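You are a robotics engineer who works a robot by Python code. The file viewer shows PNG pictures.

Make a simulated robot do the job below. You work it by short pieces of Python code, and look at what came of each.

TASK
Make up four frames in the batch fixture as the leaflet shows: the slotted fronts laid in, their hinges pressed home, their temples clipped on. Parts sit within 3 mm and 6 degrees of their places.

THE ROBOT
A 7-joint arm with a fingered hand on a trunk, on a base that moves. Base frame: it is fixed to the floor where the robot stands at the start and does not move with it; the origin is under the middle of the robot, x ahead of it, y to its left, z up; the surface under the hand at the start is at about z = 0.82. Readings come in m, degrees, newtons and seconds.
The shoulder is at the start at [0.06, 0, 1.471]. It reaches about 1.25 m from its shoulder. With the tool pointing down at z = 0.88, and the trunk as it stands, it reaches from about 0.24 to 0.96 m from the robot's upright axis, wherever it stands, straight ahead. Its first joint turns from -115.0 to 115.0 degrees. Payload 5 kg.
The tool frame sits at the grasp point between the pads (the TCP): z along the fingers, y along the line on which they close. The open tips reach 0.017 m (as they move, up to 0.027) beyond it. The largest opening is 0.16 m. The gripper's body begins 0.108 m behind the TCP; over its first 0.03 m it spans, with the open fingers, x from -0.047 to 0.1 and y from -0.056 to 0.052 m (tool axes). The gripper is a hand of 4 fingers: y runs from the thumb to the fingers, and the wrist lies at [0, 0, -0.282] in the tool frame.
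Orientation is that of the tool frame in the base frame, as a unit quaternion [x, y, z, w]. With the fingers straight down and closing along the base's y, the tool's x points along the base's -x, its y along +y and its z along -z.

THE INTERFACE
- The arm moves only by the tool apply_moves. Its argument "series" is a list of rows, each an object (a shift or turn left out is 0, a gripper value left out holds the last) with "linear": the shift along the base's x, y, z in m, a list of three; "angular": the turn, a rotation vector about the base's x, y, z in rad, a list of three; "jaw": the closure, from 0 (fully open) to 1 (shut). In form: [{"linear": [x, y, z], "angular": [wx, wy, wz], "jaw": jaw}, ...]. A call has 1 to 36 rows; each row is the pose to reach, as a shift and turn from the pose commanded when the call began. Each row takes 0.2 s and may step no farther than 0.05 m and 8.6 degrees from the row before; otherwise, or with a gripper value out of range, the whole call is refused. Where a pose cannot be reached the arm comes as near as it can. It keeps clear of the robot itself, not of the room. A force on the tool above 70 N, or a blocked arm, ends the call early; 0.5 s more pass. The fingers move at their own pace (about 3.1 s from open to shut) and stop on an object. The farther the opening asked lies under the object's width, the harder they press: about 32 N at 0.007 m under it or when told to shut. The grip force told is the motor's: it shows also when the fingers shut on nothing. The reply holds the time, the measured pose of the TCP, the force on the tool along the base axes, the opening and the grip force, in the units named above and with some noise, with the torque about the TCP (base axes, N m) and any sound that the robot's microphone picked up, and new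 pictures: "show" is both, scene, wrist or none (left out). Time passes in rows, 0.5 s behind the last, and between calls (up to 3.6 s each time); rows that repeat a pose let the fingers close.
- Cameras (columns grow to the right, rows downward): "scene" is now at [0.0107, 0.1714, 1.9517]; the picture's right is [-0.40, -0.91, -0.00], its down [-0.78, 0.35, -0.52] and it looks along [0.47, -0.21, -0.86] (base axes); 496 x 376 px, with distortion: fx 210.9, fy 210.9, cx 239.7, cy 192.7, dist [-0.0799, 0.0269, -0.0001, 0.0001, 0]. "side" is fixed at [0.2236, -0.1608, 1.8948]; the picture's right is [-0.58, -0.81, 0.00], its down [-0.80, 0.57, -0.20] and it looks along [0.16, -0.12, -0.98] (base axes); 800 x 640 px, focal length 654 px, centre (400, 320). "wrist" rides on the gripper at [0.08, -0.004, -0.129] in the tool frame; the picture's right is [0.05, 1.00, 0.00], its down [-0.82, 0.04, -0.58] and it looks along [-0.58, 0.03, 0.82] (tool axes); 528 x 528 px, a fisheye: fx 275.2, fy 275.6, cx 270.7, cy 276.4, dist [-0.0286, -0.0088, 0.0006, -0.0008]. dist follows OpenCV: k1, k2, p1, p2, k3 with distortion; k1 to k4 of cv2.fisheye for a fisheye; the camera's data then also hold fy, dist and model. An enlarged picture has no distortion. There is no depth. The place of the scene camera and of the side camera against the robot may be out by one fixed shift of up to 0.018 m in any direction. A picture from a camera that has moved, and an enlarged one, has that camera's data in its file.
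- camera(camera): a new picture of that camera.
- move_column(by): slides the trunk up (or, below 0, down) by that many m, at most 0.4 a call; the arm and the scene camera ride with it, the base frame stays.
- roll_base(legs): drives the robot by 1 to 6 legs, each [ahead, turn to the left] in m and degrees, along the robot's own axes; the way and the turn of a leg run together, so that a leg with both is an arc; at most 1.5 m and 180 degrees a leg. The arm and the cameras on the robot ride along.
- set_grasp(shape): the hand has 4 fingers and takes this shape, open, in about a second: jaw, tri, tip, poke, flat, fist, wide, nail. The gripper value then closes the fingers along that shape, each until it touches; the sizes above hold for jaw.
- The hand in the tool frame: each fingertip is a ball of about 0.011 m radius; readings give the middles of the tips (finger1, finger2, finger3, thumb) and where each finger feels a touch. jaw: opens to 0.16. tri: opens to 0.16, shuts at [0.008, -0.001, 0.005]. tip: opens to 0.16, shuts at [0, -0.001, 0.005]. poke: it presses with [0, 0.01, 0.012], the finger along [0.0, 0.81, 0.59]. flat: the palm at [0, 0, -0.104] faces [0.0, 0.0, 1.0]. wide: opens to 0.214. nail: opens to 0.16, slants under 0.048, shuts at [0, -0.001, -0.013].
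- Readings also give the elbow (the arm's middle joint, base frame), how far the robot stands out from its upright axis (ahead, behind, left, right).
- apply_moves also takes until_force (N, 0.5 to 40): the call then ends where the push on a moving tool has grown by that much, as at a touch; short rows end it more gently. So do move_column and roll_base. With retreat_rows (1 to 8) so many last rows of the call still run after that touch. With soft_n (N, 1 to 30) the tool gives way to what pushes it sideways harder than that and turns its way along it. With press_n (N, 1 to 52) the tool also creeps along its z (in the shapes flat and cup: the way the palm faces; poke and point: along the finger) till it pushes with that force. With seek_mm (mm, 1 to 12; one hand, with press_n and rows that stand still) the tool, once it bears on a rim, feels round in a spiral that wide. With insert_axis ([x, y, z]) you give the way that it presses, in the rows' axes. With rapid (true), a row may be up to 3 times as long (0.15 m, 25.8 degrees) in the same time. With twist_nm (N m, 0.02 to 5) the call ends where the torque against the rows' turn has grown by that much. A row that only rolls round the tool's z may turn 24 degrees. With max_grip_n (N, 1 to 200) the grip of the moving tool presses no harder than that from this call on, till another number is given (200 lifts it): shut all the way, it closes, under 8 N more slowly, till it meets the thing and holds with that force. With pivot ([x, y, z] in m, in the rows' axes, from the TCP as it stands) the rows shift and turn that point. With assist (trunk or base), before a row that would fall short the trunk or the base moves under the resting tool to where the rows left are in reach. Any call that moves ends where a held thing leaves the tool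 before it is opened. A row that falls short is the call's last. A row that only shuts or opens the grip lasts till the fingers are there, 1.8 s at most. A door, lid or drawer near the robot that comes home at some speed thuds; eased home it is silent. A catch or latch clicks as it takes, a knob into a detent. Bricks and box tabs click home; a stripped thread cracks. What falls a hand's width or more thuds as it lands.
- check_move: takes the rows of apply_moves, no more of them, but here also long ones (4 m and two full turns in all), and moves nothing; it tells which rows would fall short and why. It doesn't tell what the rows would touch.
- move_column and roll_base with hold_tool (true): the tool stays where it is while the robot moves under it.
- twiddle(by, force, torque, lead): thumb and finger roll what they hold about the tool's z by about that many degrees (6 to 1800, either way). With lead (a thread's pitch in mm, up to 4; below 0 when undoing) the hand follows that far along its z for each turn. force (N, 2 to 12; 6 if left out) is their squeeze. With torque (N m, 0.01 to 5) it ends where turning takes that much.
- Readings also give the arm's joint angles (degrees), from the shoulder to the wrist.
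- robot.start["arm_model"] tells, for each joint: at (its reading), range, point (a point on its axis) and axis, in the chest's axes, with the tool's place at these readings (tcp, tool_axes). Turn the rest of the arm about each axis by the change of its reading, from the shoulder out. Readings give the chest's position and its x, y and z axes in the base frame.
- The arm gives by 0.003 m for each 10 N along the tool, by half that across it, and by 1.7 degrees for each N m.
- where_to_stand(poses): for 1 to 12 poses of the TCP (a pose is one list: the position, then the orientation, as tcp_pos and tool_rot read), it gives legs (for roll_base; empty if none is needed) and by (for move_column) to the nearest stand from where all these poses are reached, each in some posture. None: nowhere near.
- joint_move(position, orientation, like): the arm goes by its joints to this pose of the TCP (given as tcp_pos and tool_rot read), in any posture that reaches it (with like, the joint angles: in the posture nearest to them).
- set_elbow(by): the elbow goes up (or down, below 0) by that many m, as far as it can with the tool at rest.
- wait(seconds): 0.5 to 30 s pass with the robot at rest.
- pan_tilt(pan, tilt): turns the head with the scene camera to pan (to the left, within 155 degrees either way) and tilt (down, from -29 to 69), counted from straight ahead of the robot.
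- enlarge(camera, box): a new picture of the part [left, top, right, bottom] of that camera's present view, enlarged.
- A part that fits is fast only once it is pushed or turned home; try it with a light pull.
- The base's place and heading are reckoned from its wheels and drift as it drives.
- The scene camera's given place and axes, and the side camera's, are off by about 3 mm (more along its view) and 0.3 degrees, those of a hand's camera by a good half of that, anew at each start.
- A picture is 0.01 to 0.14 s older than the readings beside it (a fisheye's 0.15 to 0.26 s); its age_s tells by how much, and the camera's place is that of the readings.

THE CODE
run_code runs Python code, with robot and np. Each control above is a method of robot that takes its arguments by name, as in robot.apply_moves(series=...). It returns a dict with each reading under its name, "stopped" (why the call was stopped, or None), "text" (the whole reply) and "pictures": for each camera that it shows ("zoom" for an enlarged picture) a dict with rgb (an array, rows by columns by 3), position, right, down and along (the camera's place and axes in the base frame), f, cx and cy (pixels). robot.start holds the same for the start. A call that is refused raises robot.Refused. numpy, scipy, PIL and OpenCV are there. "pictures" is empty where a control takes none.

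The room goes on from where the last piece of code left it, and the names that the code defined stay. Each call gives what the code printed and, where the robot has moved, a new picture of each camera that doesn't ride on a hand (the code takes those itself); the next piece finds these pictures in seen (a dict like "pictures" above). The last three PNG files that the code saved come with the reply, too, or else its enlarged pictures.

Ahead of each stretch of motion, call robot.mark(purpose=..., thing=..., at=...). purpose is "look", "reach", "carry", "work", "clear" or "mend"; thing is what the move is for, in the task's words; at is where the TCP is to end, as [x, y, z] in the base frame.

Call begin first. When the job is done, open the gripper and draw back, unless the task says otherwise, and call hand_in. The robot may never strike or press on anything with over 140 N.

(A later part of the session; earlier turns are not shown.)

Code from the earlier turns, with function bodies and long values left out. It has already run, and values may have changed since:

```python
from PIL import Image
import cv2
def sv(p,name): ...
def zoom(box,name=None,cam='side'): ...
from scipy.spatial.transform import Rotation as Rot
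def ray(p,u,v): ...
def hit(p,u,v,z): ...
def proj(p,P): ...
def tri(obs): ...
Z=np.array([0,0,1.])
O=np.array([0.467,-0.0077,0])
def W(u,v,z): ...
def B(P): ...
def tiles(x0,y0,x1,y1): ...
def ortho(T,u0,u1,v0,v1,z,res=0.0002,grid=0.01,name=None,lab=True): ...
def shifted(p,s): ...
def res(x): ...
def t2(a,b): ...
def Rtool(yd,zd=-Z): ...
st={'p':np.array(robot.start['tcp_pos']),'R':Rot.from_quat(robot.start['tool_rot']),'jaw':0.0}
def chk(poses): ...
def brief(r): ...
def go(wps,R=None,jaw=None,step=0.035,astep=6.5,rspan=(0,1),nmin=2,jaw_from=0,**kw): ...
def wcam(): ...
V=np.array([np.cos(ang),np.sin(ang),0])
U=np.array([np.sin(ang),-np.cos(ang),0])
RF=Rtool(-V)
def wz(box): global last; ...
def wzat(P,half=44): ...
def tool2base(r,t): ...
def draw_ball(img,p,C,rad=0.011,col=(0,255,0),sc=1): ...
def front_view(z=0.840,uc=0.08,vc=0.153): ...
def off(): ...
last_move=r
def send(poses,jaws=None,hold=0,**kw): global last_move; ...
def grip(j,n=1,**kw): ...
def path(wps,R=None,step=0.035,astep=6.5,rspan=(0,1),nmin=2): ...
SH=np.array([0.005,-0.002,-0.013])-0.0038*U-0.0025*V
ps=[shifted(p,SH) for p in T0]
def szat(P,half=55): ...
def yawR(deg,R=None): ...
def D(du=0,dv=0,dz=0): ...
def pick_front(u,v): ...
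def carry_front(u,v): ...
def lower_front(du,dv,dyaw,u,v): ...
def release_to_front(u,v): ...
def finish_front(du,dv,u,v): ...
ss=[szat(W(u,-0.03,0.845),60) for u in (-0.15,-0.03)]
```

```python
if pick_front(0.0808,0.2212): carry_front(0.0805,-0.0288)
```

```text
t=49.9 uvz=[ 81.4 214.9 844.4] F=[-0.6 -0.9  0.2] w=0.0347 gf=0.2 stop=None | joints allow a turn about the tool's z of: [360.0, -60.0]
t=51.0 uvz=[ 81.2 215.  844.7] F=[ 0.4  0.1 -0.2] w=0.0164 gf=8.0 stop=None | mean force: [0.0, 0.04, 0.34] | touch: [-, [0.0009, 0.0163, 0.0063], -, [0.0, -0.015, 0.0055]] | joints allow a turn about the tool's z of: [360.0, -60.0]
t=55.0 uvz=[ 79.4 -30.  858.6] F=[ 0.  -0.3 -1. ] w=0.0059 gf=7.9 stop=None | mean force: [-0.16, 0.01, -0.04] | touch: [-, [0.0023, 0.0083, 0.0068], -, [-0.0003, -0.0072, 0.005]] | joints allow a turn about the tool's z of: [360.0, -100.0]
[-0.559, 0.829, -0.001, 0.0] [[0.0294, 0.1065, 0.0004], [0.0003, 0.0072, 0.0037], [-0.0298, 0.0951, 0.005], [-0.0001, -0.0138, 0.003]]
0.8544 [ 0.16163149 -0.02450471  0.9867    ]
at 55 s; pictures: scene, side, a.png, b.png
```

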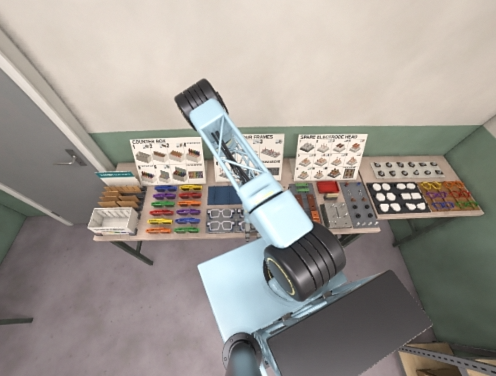

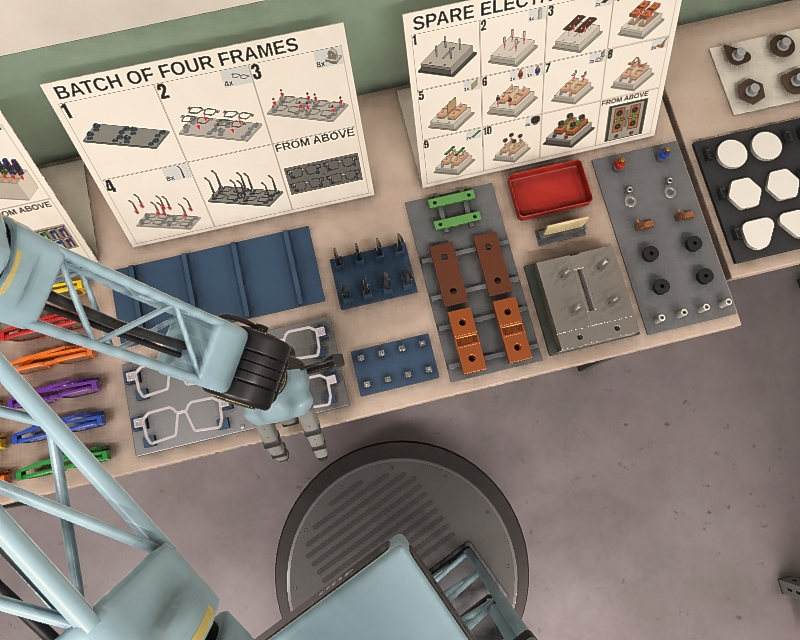

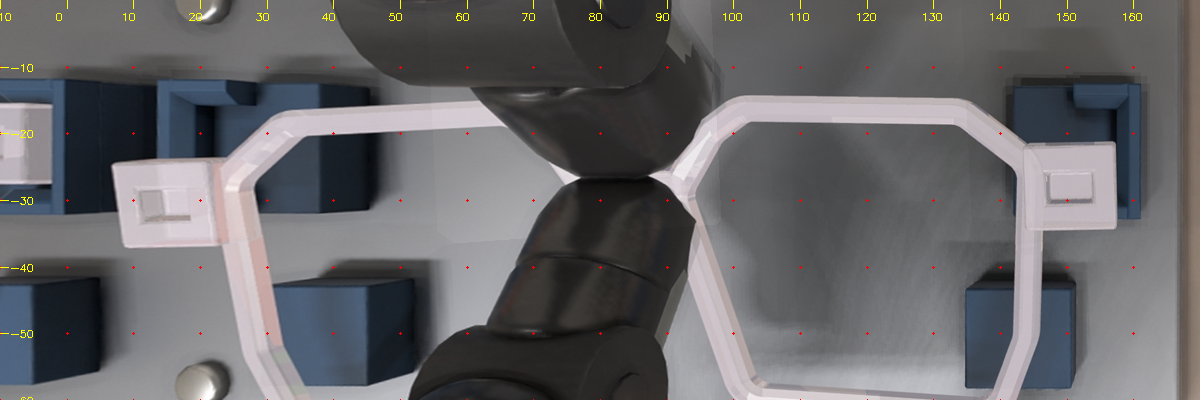

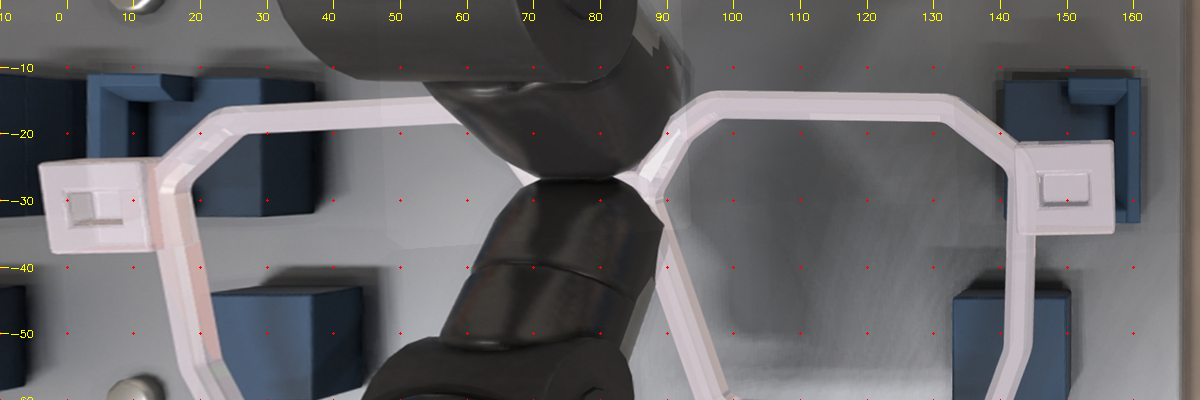

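```python
r=go([st['p']+D(-0.6,6.9,-1)],yawR(-1.5),nmin=3,hold=3); print(r['fingertips'])
u,v=0.0805,-0.0288
Td=front_view(0.845,u,v+0.006); zt=r['tcp_pos'][2]-0.0042
ortho(Td,-0.01,0.17,-0.07,0.0,zt,0.00015,name='a.png');ortho(Td,-0.01,0.17,-0.07,0.0,0.845,0.00015,name='b.png')
sv(wz([170,130,370,330]),'c.png')
```

```text
t=56.3 uvz=[ 80.4 -22.7 858.7] F=[ 0.6 -0.4 -0.5] w=0.0059 gf=7.7 stop=None | mean force: [0.0, -0.31, 0.08] | touch: [-, [0.0026, 0.0078, 0.0067], -, [-0.0004, -0.0071, 0.0048]] | joints allow a turn about the tool's z of: [360.0, -100.0]
[[0.0294, 0.1065, 0.0004], [0.0003, 0.0072, 0.0037], [-0.0298, 0.0951, 0.005], [-0.0001, -0.0138, 0.003]]
at 56 s; pictures: scene, side, a.png, b.png, c.png
```

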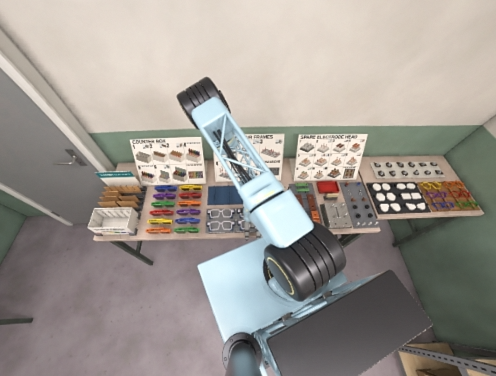

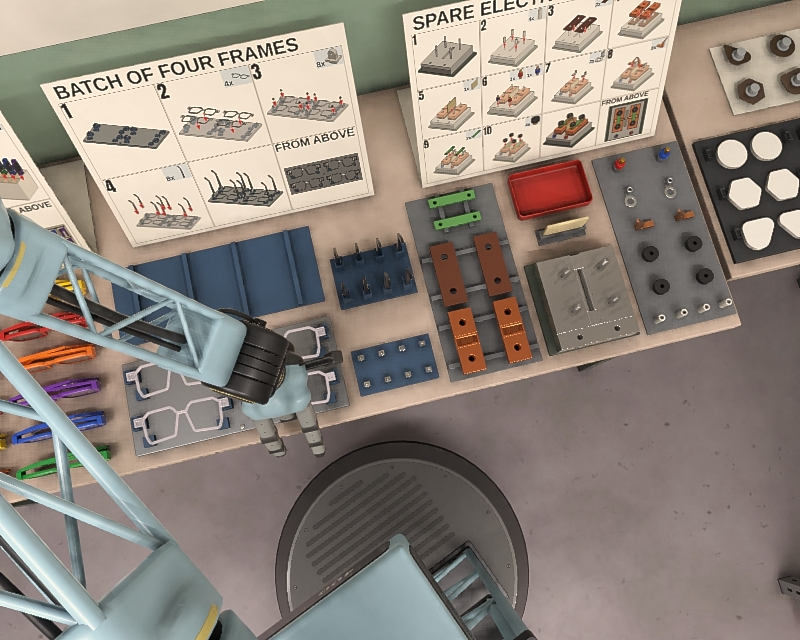

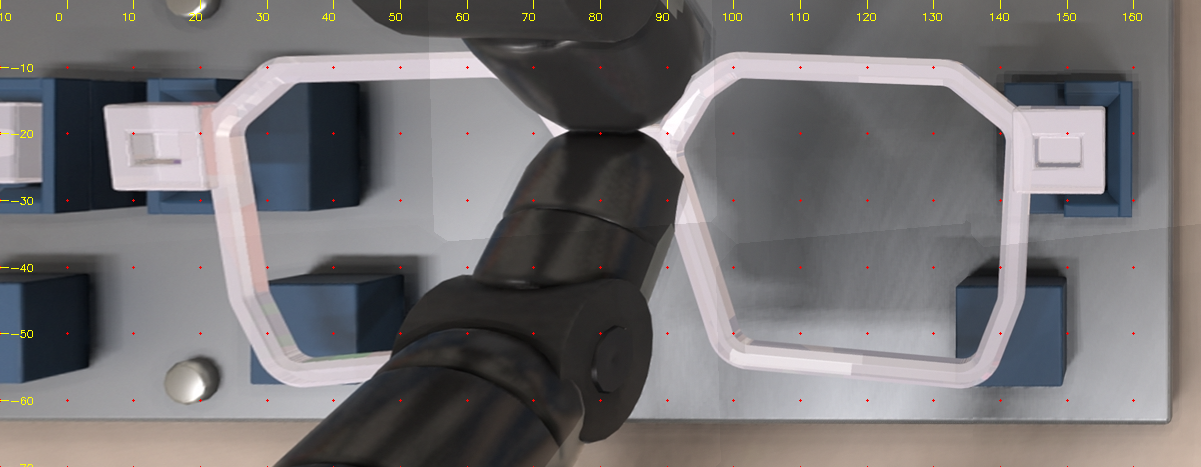

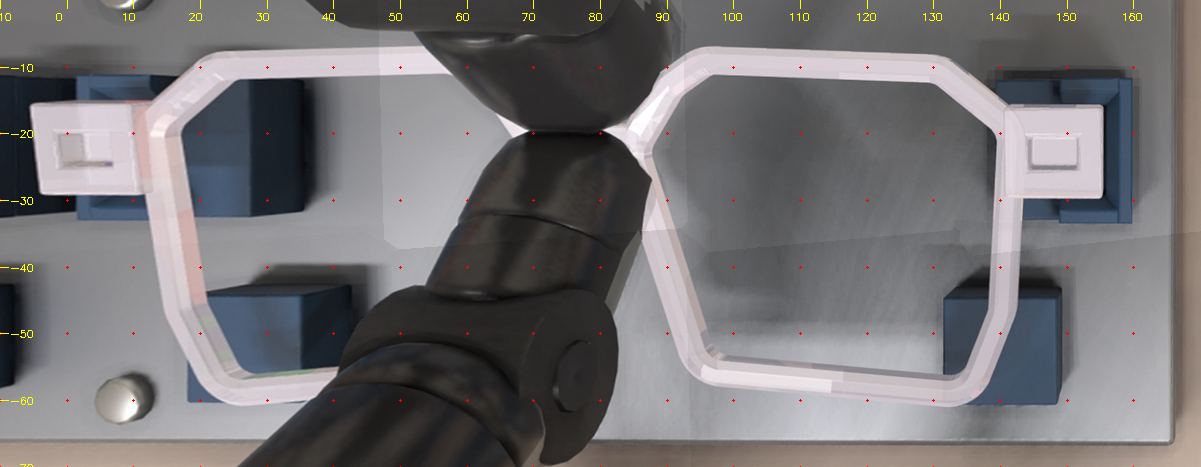

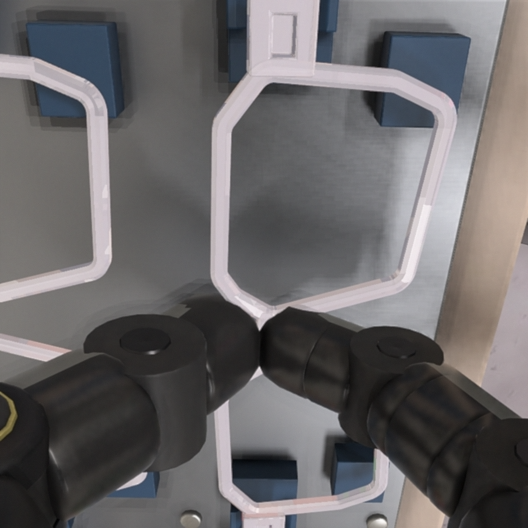

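```python
lower_front(-0.2,0,0,0.0805,-0.029)
```

```text
t=58.7 uvz=[ 80.  -21.3 849.8] F=[-0.5 -0.   2.3] w=0.0063 gf=8.0 stop=stopped in row 9: the force on the tool changed by as much as was asked; the commanded pose now lies on the row's line, as far along as the tool got | touch: [-, [0.0007, 0.007, 0.0065], -, [0.0014, -0.0061, 0.0057]] | joints allow a turn about the tool's z of: [360.0, -100.0] | stopped in row 9: the force on the tool changed by as much as was asked; the commanded pose now lies on the row's line, as far along as the tool got
[[0.0294, 0.1065, 0.0004], [-0.0006, 0.0058, 0.0022], [-0.0298, 0.0951, 0.005], [-0.0001, -0.0138, 0.003]]
at 59 s; pictures: scene, side, a.png, b.png
```

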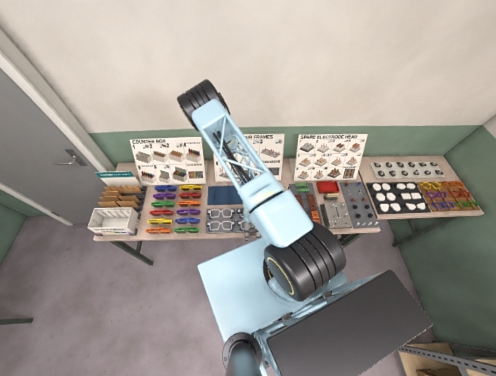

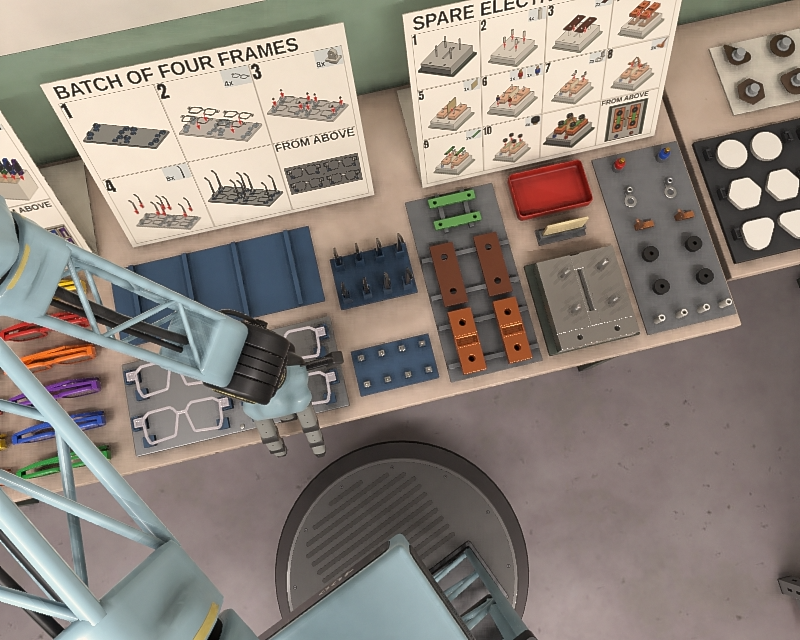

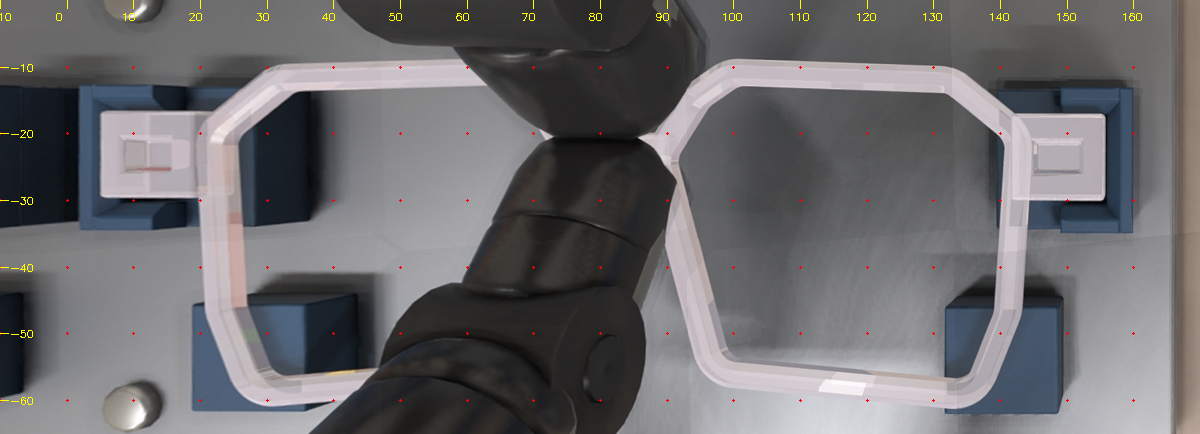

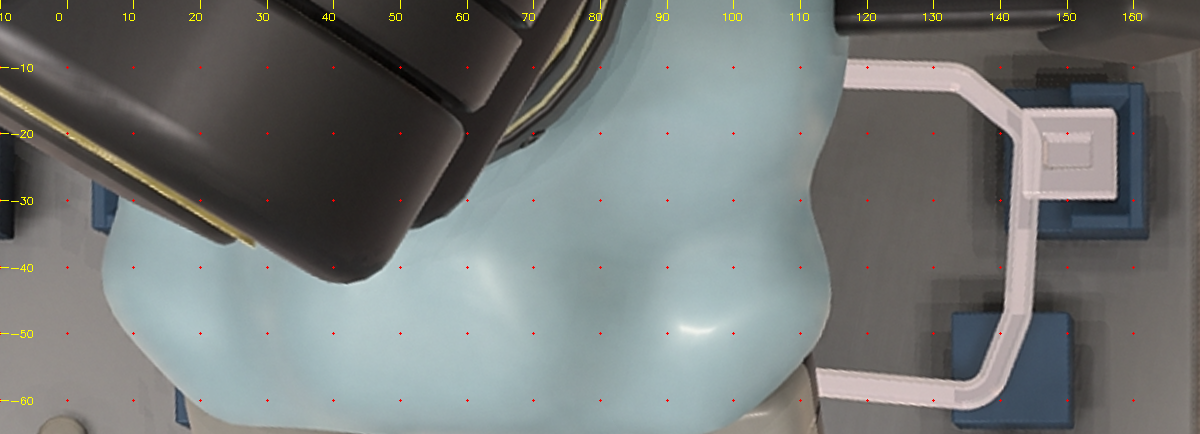

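```python
c=B(st['p'])
robot.mark(purpose='clear',thing='front',at=list(W(0.12,-0.03,0.91)))
r=grip(0.76,1)
r=go([W(c[0],c[1],0.875),W(0.12,-0.035,0.91)],RF,step=0.03)
ortho(ps,0.18,0.32,-0.065,0.02,0.835,0.00014,name='c.png')
robot.mark(purpose='reach',thing='hinge',at=list(W(0.203,-0.045,0.84)))
r=robot.set_grasp(shape='nail'); print(brief(r),r['fingertips'])
st['jaw']=0
ps_=path([W(0.17,-0.043,0.905),W(0.203,-0.045,0.868)],RF,step=0.012)
r=send(ps_,[0.9]*len(ps_),hold=3); print(r['text'])
sv(wcam(),'a.png'); sv(wz([215,190,335,310]),'b.png')
```

```text
t=60.6 uvz=[ 81.3 -11.9 850. ] F=[ 3.2 23.5  0.5] w=0.0368 gf=0.2 stop=None | mean force: [7.36, -4.29, 0.73] | touch: [-, [-0.0017, 0.0257, 0.0074], -, [0.0106, -0.0382, 0.0056]] | joints allow a turn about the tool's z of: [360.0, -100.0]
t=62.0 uvz=[120.9 -37.1 910. ] F=[-0.6 -0.2 -0.4] w=0.0404 gf=0.1 stop=None | joints allow a turn about the tool's z of: [360.0, -90.0] | heard: thud
t=62.9 uvz=[120.5 -36.8 909.7] F=[-0.2  0.1  0.4] w=0.1603 gf=0.2 stop=None [[0.0305, 0.119, -0.0101], [0.0005, 0.0881, 0.0072], [-0.0297, 0.1233, -0.0128], [0.0002, -0.0891, 0.0063]]
t=66.6 uvz=[203.7 -45.8 868.3] F=[-0.3 -0.8  0.2] w=0.0169 gf=0.0 stop=None | mean force: [0.13, -0.05, -0.32] | joints allow a turn about the tool's z of: [360.0, -80.0]
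clock: 66.6
tcp_pos: [0.3487, -0.1797, 0.8683]
tool_rot: [-0.558, 0.83, -0.001, 0.0]
ft_force: [-0.6, 0.6, 0.2]
mean force: [0.13, -0.05, -0.32]
moment: [0.0, 0.01, 0.0]
gripper_width: 0.0169
gripper_force: 0.0
shape: nail
fingertips: [[0.0303, 0.123, -0.0124], [-0.0004, 0.0176, -0.0128], [-0.0302, 0.1206, -0.0116], [-0.0002, -0.0219, -0.014]]
joint angles: [0.5, 78.6, -25.3, 132.4, -42.8, -38.1, -127.6]
elbow: [0.5559, -0.0226, 1.5309]
joints allow a turn about the tool's z of: [360.0, -80.0]
trunk travel left (down, up): [-0.827, 0.163]
robot x, y, heading: [-0.0003, 0.001, -0.0]
stands out: [0.641, 0.31, 0.35, 0.35]
chest position: [-0.0004, 0.0, 1.4715]
chest axes: [[1.0, 0.0, -0.0001], [0.0, 1.0, 0.0], [0.0001, 0.0, 1.0]]
head pan, tilt: [-23.9, 58.9]
at 67 s; pictures: scene, side, c.png, a.png, b.png
```

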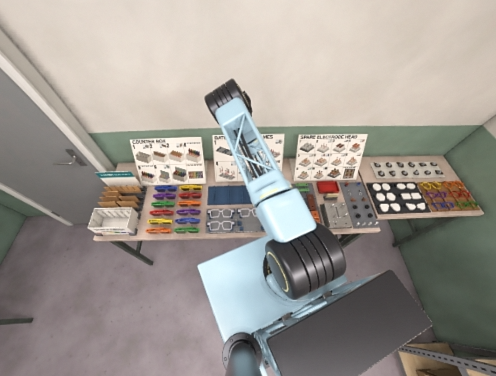

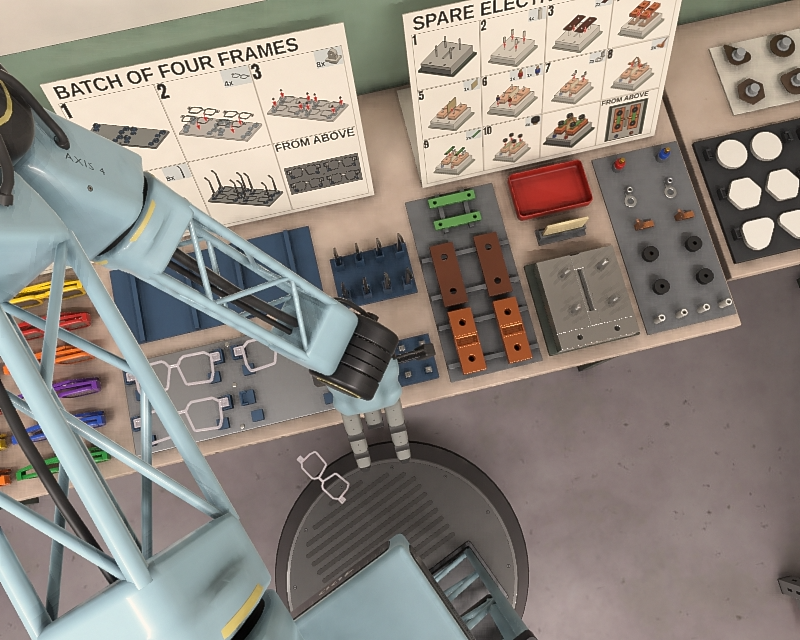

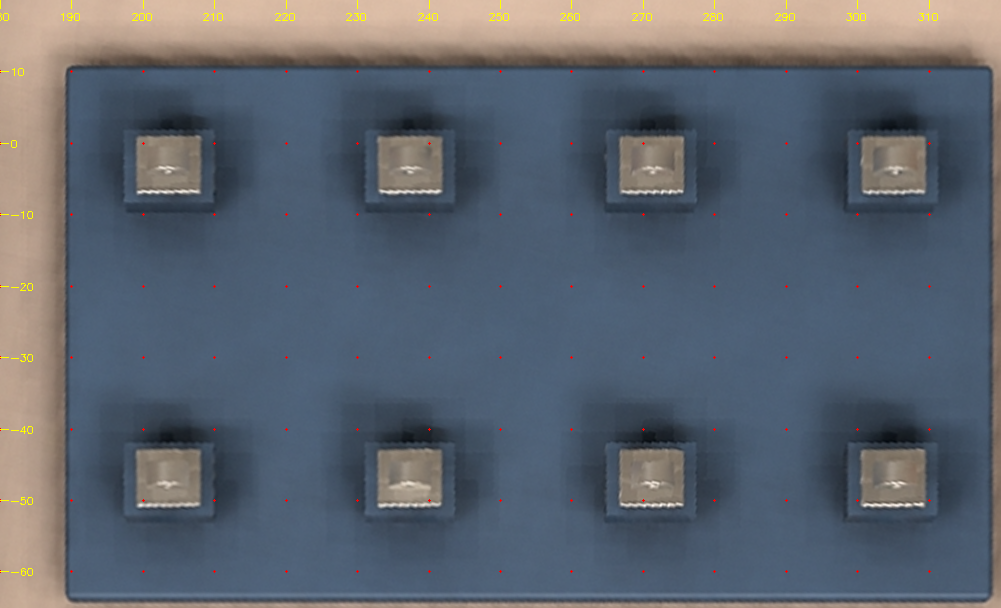

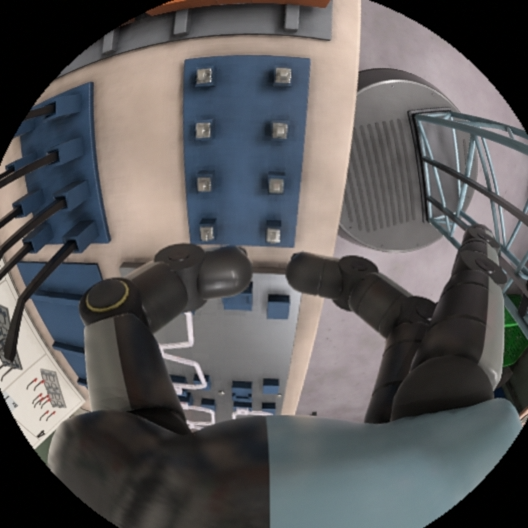

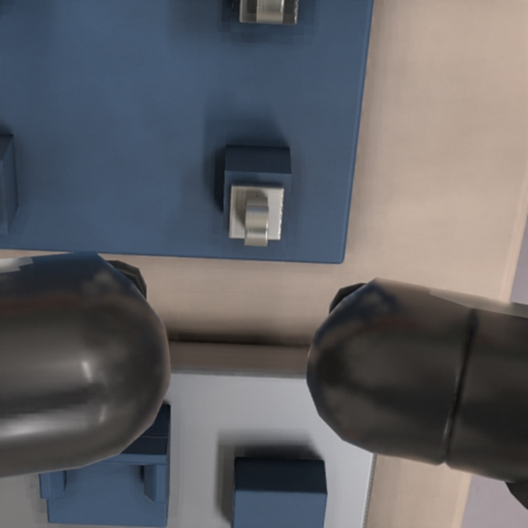

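```python
FS=zoom([270,430,390,526],'a.png')
ss=[szat(W(u,v,0.845),66) for u in (-0.13,0.0,0.12) for v in (-0.03,0.05)]
ortho(ss,-0.18,0.18,-0.08,0.08,0.8455,0.0003,name='b.png')
c=robot.camera(camera='scene')['pictures']['scene']
w=wcam()
for z in (0.0,0.2,0.3,0.35,0.4):
    P=hit(shifted(robot.start['pictures']['side'],SH),323,477,z); print(z,P.round(3),B(P).round(3),proj(w,P),proj(c,P))
sv(wz([320,150,480,310]),'c.png')
```

```text
0.0 [0.302 0.053 0.   ] [ 0.005 -0.176  0.   ] [303.39401658 184.37348376] [238.62554371 277.81237457]
0.2 [0.294 0.031 0.2  ] [ 0.029 -0.175  0.2  ] [310.80632197 194.9327929 ] [241.52761475 273.21259239]
0.3 [0.29  0.019 0.3  ] [ 0.041 -0.174  0.3  ] [315.91016803 202.33321919] [243.21339965 270.54062355]
0.35 [0.288 0.014 0.35 ] [ 0.047 -0.174  0.35 ] [318.96963353 206.82122727] [244.12636328 269.09357632]
0.4 [0.286 0.008 0.4  ] [ 0.053 -0.174  0.4  ] [322.45941296 211.98883162] [245.09136652 267.56404634]
at 67 s; pictures: a.png, b.png, c.png
```

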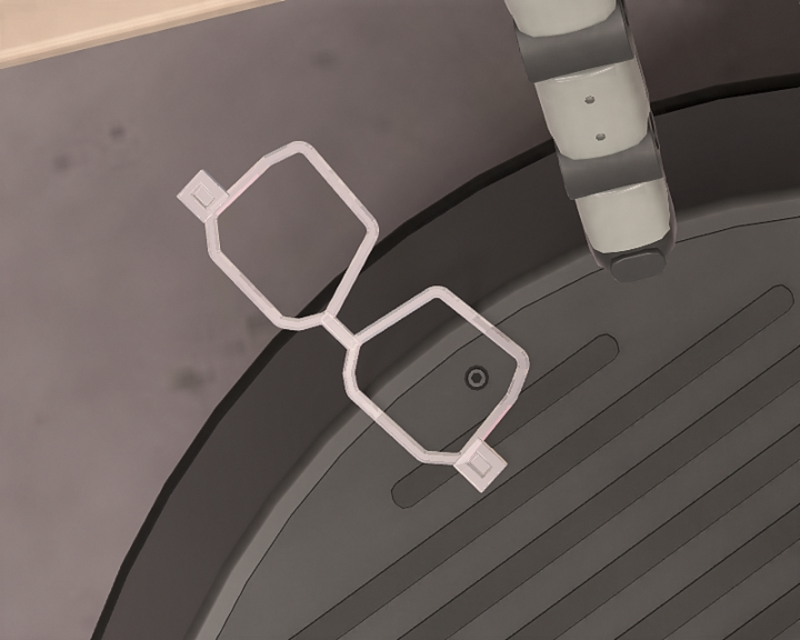

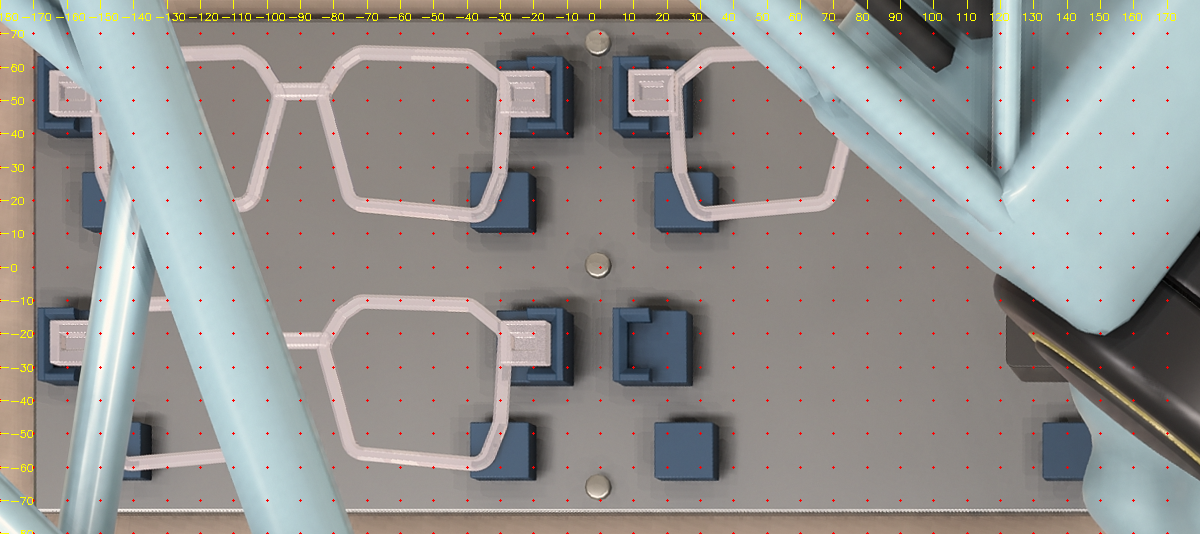

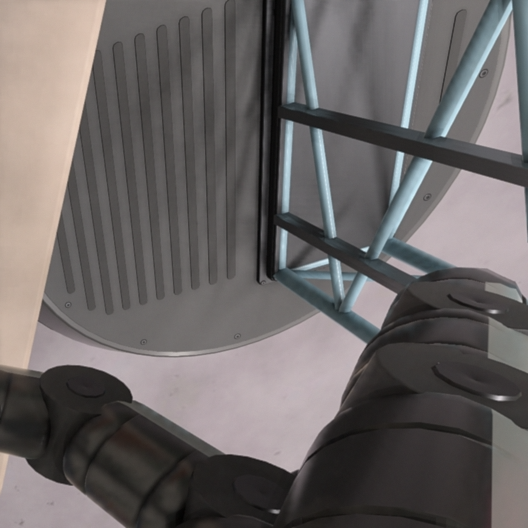

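```python
FSs=shifted(FS,SH)
for z in (0.30,0.32,0.33,0.34,0.36):
    a=hit(FSs,192,183,z); b=hit(FSs,496,478,z); br=hit(FSs,340,330,z); n1=hit(FSs,377,232,z); n2=hit(FSs,433,289,z)
    print(z,np.linalg.norm(a-b).round(4),a.round(4),b.round(4),br.round(4),((n1+n2)/2).round(4))
z=0.33; br=hit(FSs,340,330,z); nn=(hit(FSs,377,232,z)+hit(FSs,433,289,z))/2; dn=(nn-br)/np.linalg.norm(nn-br); print(dn)
for yd in (dn,-dn):
  R=Rtool(yd)
  print(chk([(W(0.2,-0.05,0.95),RF),(np.array([0.29,-0.05,0.9]),R)]+[(np.array([br[0],br[1],zz]),R) for zz in (0.7,0.5,0.42,0.39,0.37,0.35,0.335)]))
  print(robot.where_to_stand(poses=[[br[0],br[1],0.34,*R.as_quat()]]))
```

```text
0.3 0.1491 [0.3606 0.0408 0.3   ] [0.2147 0.0101 0.3   ] [0.2881 0.0264 0.3   ] [ 0.2946 -0.0057  0.3   ]
0.32 0.1472 [0.3589 0.0383 0.32  ] [0.2149 0.008  0.32  ] [0.2874 0.0241 0.32  ] [ 0.2938 -0.0076  0.32  ]
0.33 0.1463 [0.3581 0.037  0.33  ] [0.215  0.0069 0.33  ] [0.287  0.0229 0.33  ] [ 0.2934 -0.0086  0.33  ]
0.34 0.1453 [0.3572 0.0358 0.34  ] [0.215  0.0058 0.34  ] [0.2866 0.0217 0.34  ] [ 0.2929 -0.0096  0.34  ]
0.36 0.1434 [0.3556 0.0332 0.36  ] [0.2152 0.0037 0.36  ] [0.2858 0.0194 0.36  ] [ 0.2921 -0.0115  0.36  ]
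[ 0.19862988 -0.98007458  0.        ]
would fall short: row 2, 3, 4, 5, 6, 7, 8, 9 (row 2: the arm would meet the robot's body; short by 0.041 m and 35.0 degrees; the last pose is in reach with the trunk moved by -0.25 m; with assist the robot looks for a place from which the rows are in reach)
fingertips at the last pose, as now bent (base frame): [[0.34, -0.091, 0.348], [0.29, 0.006, 0.347], [0.281, -0.101, 0.347], [0.282, 0.045, 0.349]]
{'stopped': None, 'text': 'legs: []\nby: -0.3', 'legs': [], 'by': -0.3, 'pictures': {}}
would fall short: row 4, 5, 6, 7, 8, 9 (row 4: the arm would meet the robot's body; short by 0.069 m and 0.0 degrees; the last pose is in reach with the trunk moved by -0.25 m; with assist the robot looks for a place from which the rows are in reach)
fingertips at the last pose, as now bent (base frame): [[0.232, 0.138, 0.348], [0.283, 0.041, 0.347], [0.292, 0.148, 0.347], [0.291, 0.002, 0.349]]
{'stopped': None, 'text': 'legs: []\nby: -0.3', 'legs': [], 'by': -0.3, 'pictures': {}}
at 67 s; pictures: scene, side
```

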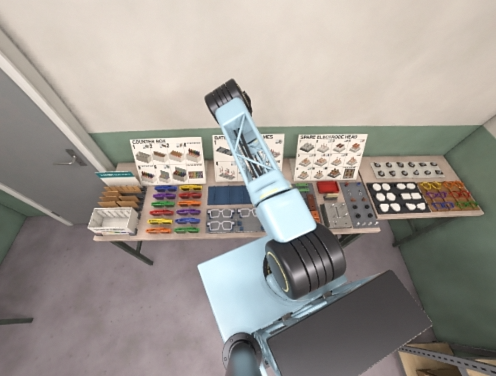

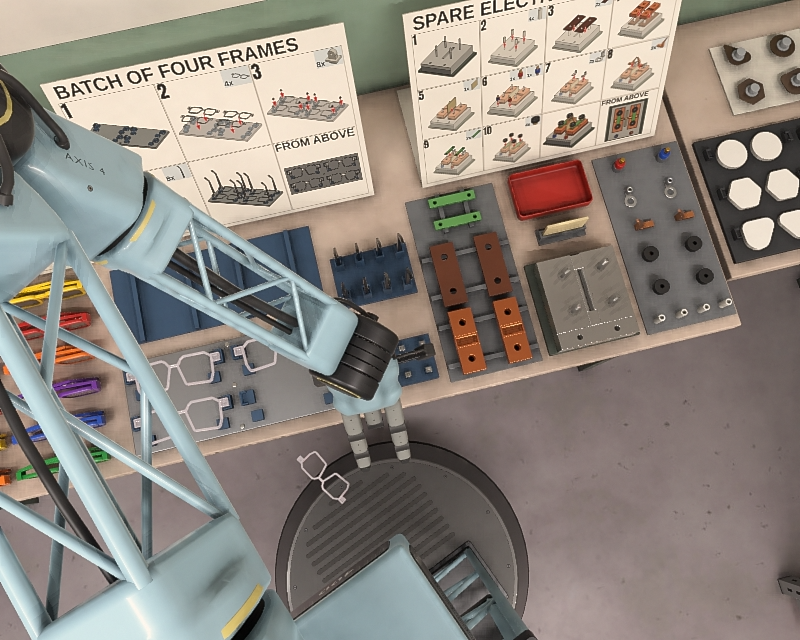

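```python
F2=shifted(zoom([282,440,362,510]),SH)
e1=hit(FSs,192,183,0.298); e2=hit(FSs,496,478,0.298); eu=(e1-e2)/np.linalg.norm(e1-e2); ec=(e1+e2)/2; ev=np.cross(Z,eu); print(ec,eu,ev)
def ortho_f(T,c,eu,ev,u0,u1,v0,v1,res=0.00015,name=None,grid=0.01):
    global O,U,V
    s=(O,U,V); O,U,V=np.array([c[0],c[1],0.]),eu,ev
    try: out=ortho(T,u0,u1,v0,v1,c[2],res,grid=grid,name=name)
    finally: O,U,V=s
    return out
ortho_f(F2,ec,eu,ev,-0.085,0.085,-0.05,0.025,name='a.png')
for off_ in (0.0,0.035,0.045):
  for zz in (0.302,0.294):
    for s in (1,-1):
      P=ec+eu*off_; R=Rtool(s*ev)
      r=robot.where_to_stand(poses=[[P[0],P[1],zz,*R.as_quat()]]); print(off_,zz,s,r['legs'],r['by'])
```

```text
[0.28773553 0.02567131 0.298     ] [0.97854472 0.20603452 0.        ] [-0.20603452  0.97854472  0.        ]
0.0 0.302 1 [[-0.075, 0.0]] -0.3
0.0 0.302 -1 [[-0.075, 0.0]] -0.3
0.0 0.294 1 [[-0.075, 0.0]] -0.3
0.0 0.294 -1 [[-0.075, 0.0]] -0.3
0.035 0.302 1 [] -0.3
0.035 0.302 -1 [] -0.3
0.035 0.294 1 [[-0.075, 0.0]] -0.3
0.035 0.294 -1 [[-0.075, 0.0]] -0.3
0.045 0.302 1 [] -0.3
0.045 0.302 -1 [] -0.3
0.045 0.294 1 [[-0.075, 0.0]] -0.3
0.045 0.294 -1 [] -0.3
at 67 s; pictures: scene, side, a.png
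```

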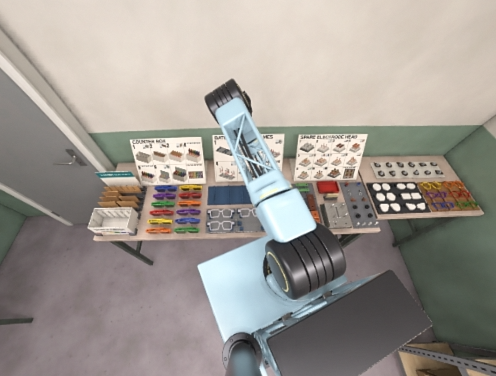

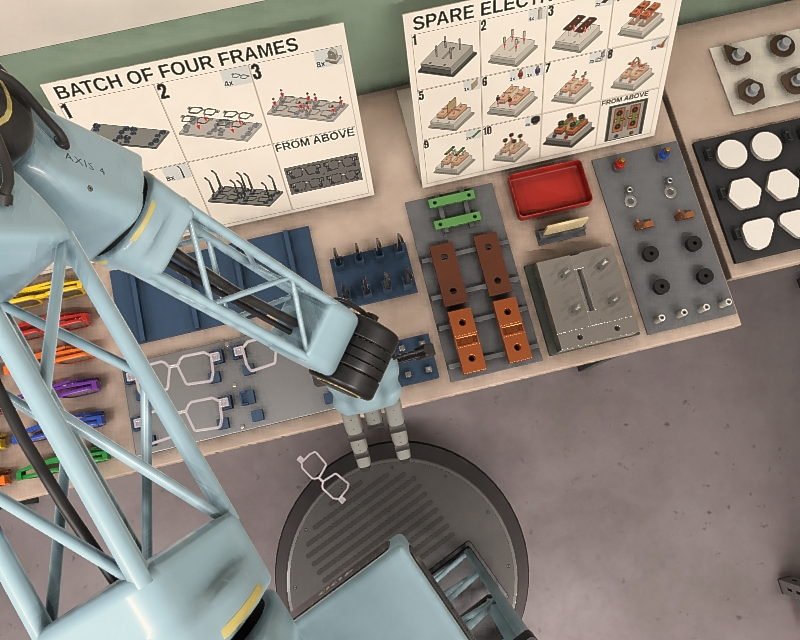

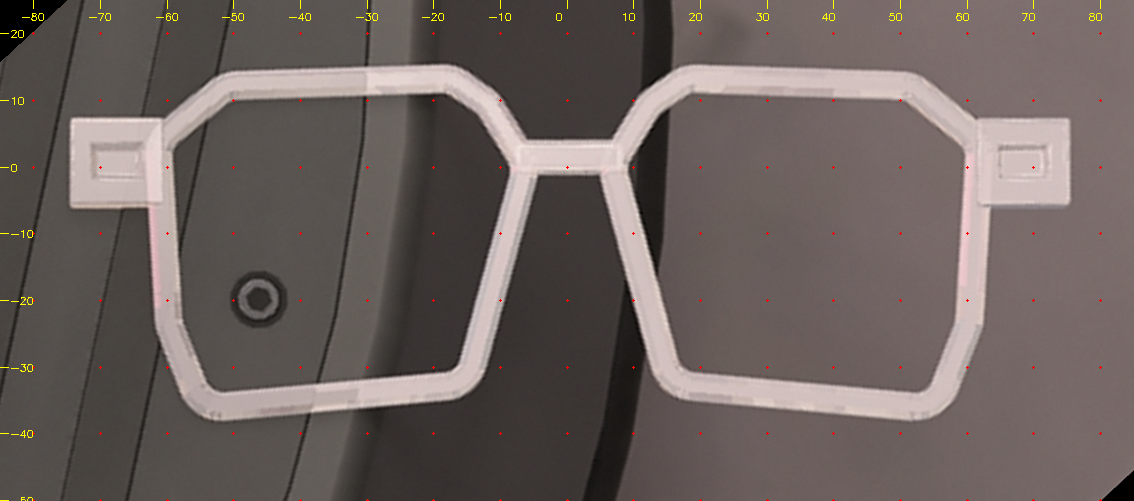

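```python
def totool(p,r):
    Rm=Rot.from_quat(r['tool_rot']).inv(); q=dict(p)
    q['position']=Rm.apply(np.array(p['position'])-r['tcp_pos'])
    for k in ('right','down','along'): q[k]=Rm.apply(p[k])
    return q
p=wz([225,235,313,323]); pt=totool(p,last_move)
im=(255*(np.asarray(p['rgb'])/255.)**0.6).astype(np.uint8).copy()
for t,rad in ((last_move['fingertips'][1],0.011),(last_move['fingertips'][3],0.013)): draw_ball(im,pt,np.array(t),rad)
for y in np.arange(-0.016,0.0161,0.004):
    for z in (-0.004,0,0.004):
        q=proj(pt,np.array([0.006,y,z])); cv2.circle(im,(int(q[0]),int(q[1])),2,(255,0,0),-1)
Image.fromarray(im).resize((1056,1056),Image.BICUBIC).save('a.png')
for vv in (0.012,):
  for off_ in (0.0,0.02,0.03,0.036,0.042,0.05,0.068):
    row=[]
    for s in (1,-1):
      lo,hi=0.27,0.33
      for i in range(5):
        m=(lo+hi)/2; P=ec+eu*off_+ev*vv
        r=robot.where_to_stand(poses=[[P[0],P[1],m,*Rtool(s*ev).as_quat()]])
        if r['legs']==[]: hi=m
        else: lo=m
      row.append(round(hi,4))
    print(off_,row)
```

```text
0.0 [0.3038, 0.3038]
0.02 [0.3038, 0.3038]
0.03 [0.3038, 0.3038]
0.036 [0.3019, 0.2981]
0.042 [0.3, 0.2794]
0.05 [0.2944, 0.2719]
0.068 [0.2719, 0.2719]
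at 67 s; pictures: scene, side, a.png
```

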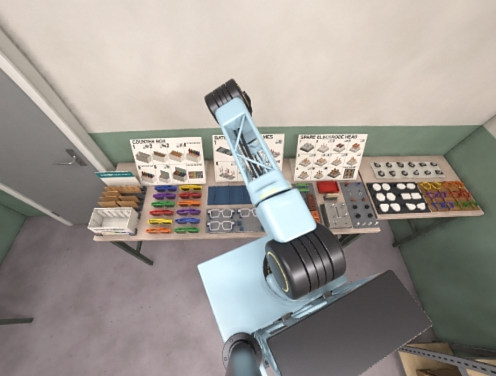

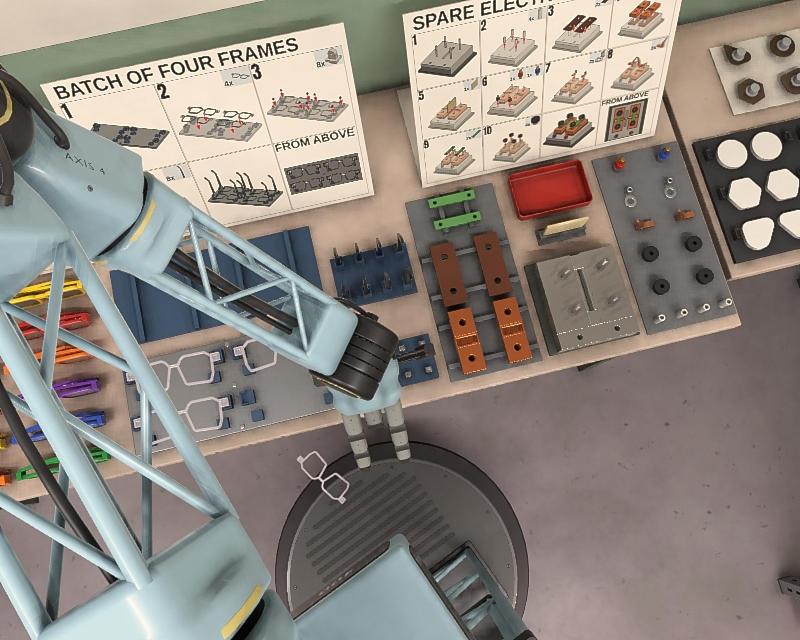

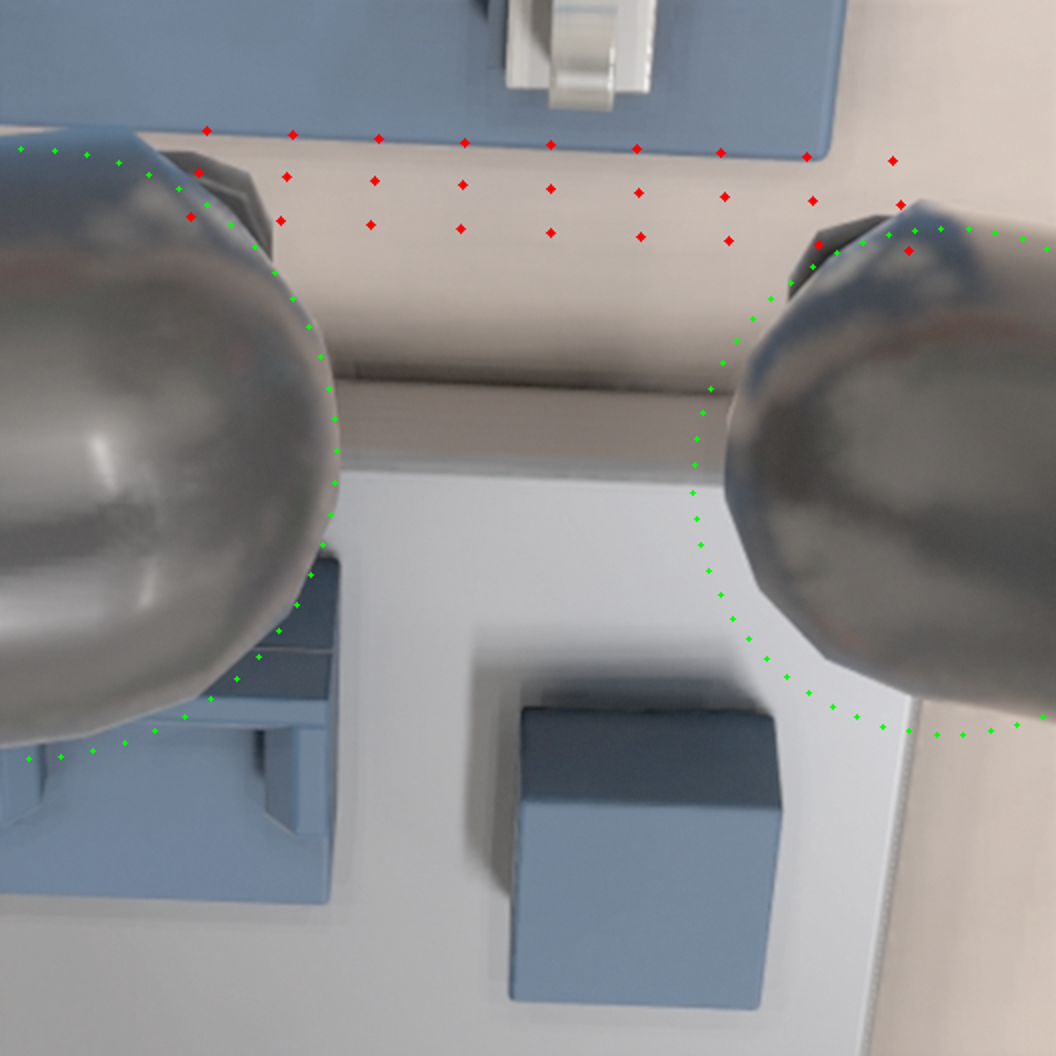

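```python
robot.mark(purpose='mend',thing='front that fell on the base',at=[0.03,0.02,0.30])
r=go([W(0.20,-0.047,0.90),W(0.13,-0.03,0.99)],RF)
r=robot.pan_tilt(pan=150,tilt=55); sv(r['pictures']['scene'],'a.png'); pb=r['pictures']['scene']
for P in ([-0.31,0,0],[-0.65,0,0],[-0.65,0.35,0],[-0.65,-0.35,0],[-1.0,0,0]): print(P,proj(pb,np.array(P,float)))
```

```text
t=68.5 uvz=[129.3 -30.3 990.1] F=[-0.1  0.2 -0.5] w=0.0163 gf=0.0 stop=None | joints allow a turn about the tool's z of: [360.0, -90.0]
[-0.31, 0, 0] [200.57619038 334.80347158]
[-0.65, 0, 0] [184.19087423 293.03748826]
[-0.65, 0.35, 0] [220.90333112 271.67434813]
[-0.65, -0.35, 0] [143.11932344 316.9372043 ]
[-1.0, 0, 0] [170.25844484 257.52388521]
at 72 s; pictures: scene, side, a.png
```

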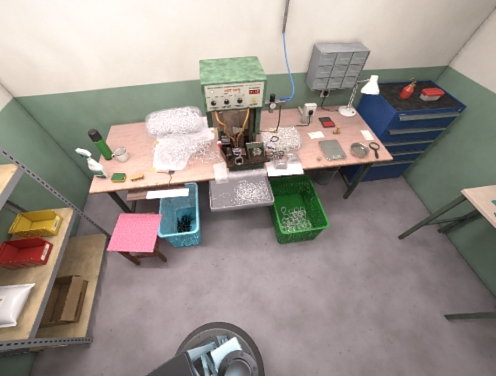

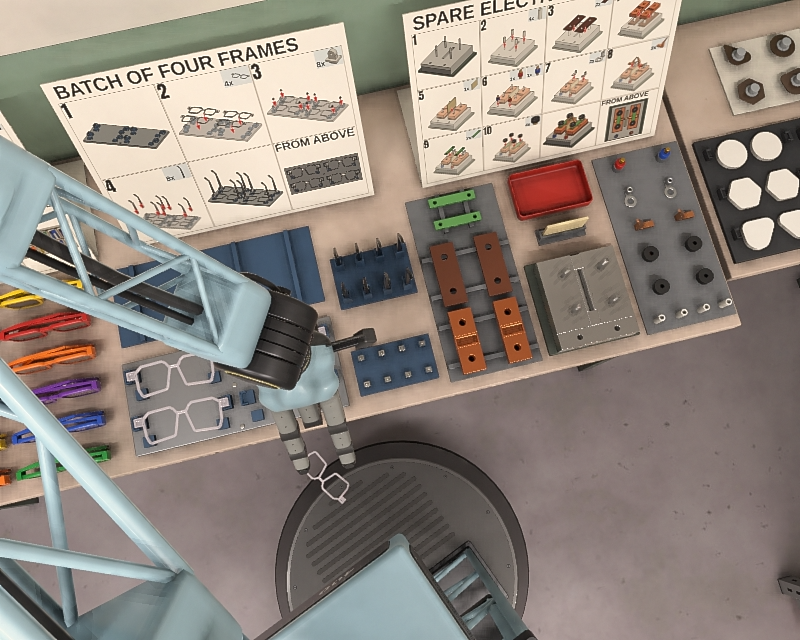

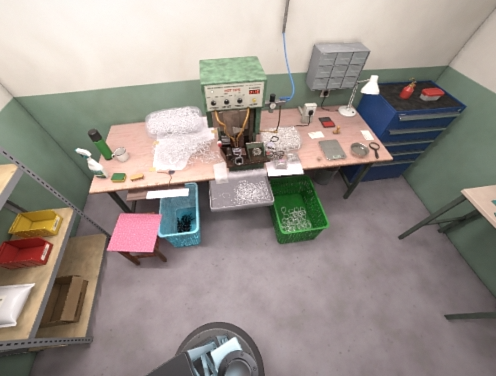

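```python
r=robot.pan_tilt(pan=-23.9,tilt=58.9)
r=robot.roll_base(legs=[[-0.33,0]]); print(r['text']); last_move=r
st['p']=np.array(r['tcp_pos']); st['R']=Rot.from_quat(r['tool_rot'])
c=proj(shifted(robot.start['pictures']['side'],SH),ec+np.array([-0.33,0,0])); print(c)
x,y=int(c[0]),int(min(c[1],590)); F3=shifted(zoom([x-60,y-48,x+60,y+48],'a.png'),SH)
```

```text
clock: 76.8
tcp_pos: [0.0559, -0.1148, 0.9894]
tool_rot: [-0.56, 0.829, 0.0, 0.0]
ft_force: [0.7, 0.2, -1.0]
moment: [0.0, 0.06, 0.0]
gripper_width: 0.0163
gripper_force: 0.0
shape: nail
fingertips: [[0.0304, 0.1247, -0.0149], [-0.0004, 0.0176, -0.0128], [-0.0292, 0.1191, -0.0107], [-0.0004, -0.0212, -0.0145]]
joint angles: [-4.2, 58.1, -22.6, 141.2, -49.1, -25.5, -119.8]
elbow: [0.17, 0.0161, 1.6998]
trunk travel left (down, up): [-0.826, 0.164]
robot x, y, heading: [-0.3367, 0.001, 0.1]
stands out: [0.587, 0.31, 0.35, 0.35]
chest position: [-0.3336, -0.0008, 1.4706]
chest axes: [[1.0, 0.0038, -0.0013], [-0.0038, 1.0, 0.0], [0.0013, 0.0001, 1.0]]
head pan, tilt: [-23.9, 59.0]
[402.85799747 601.25246355]
at 77 s; pictures: scene, side, a.png
```

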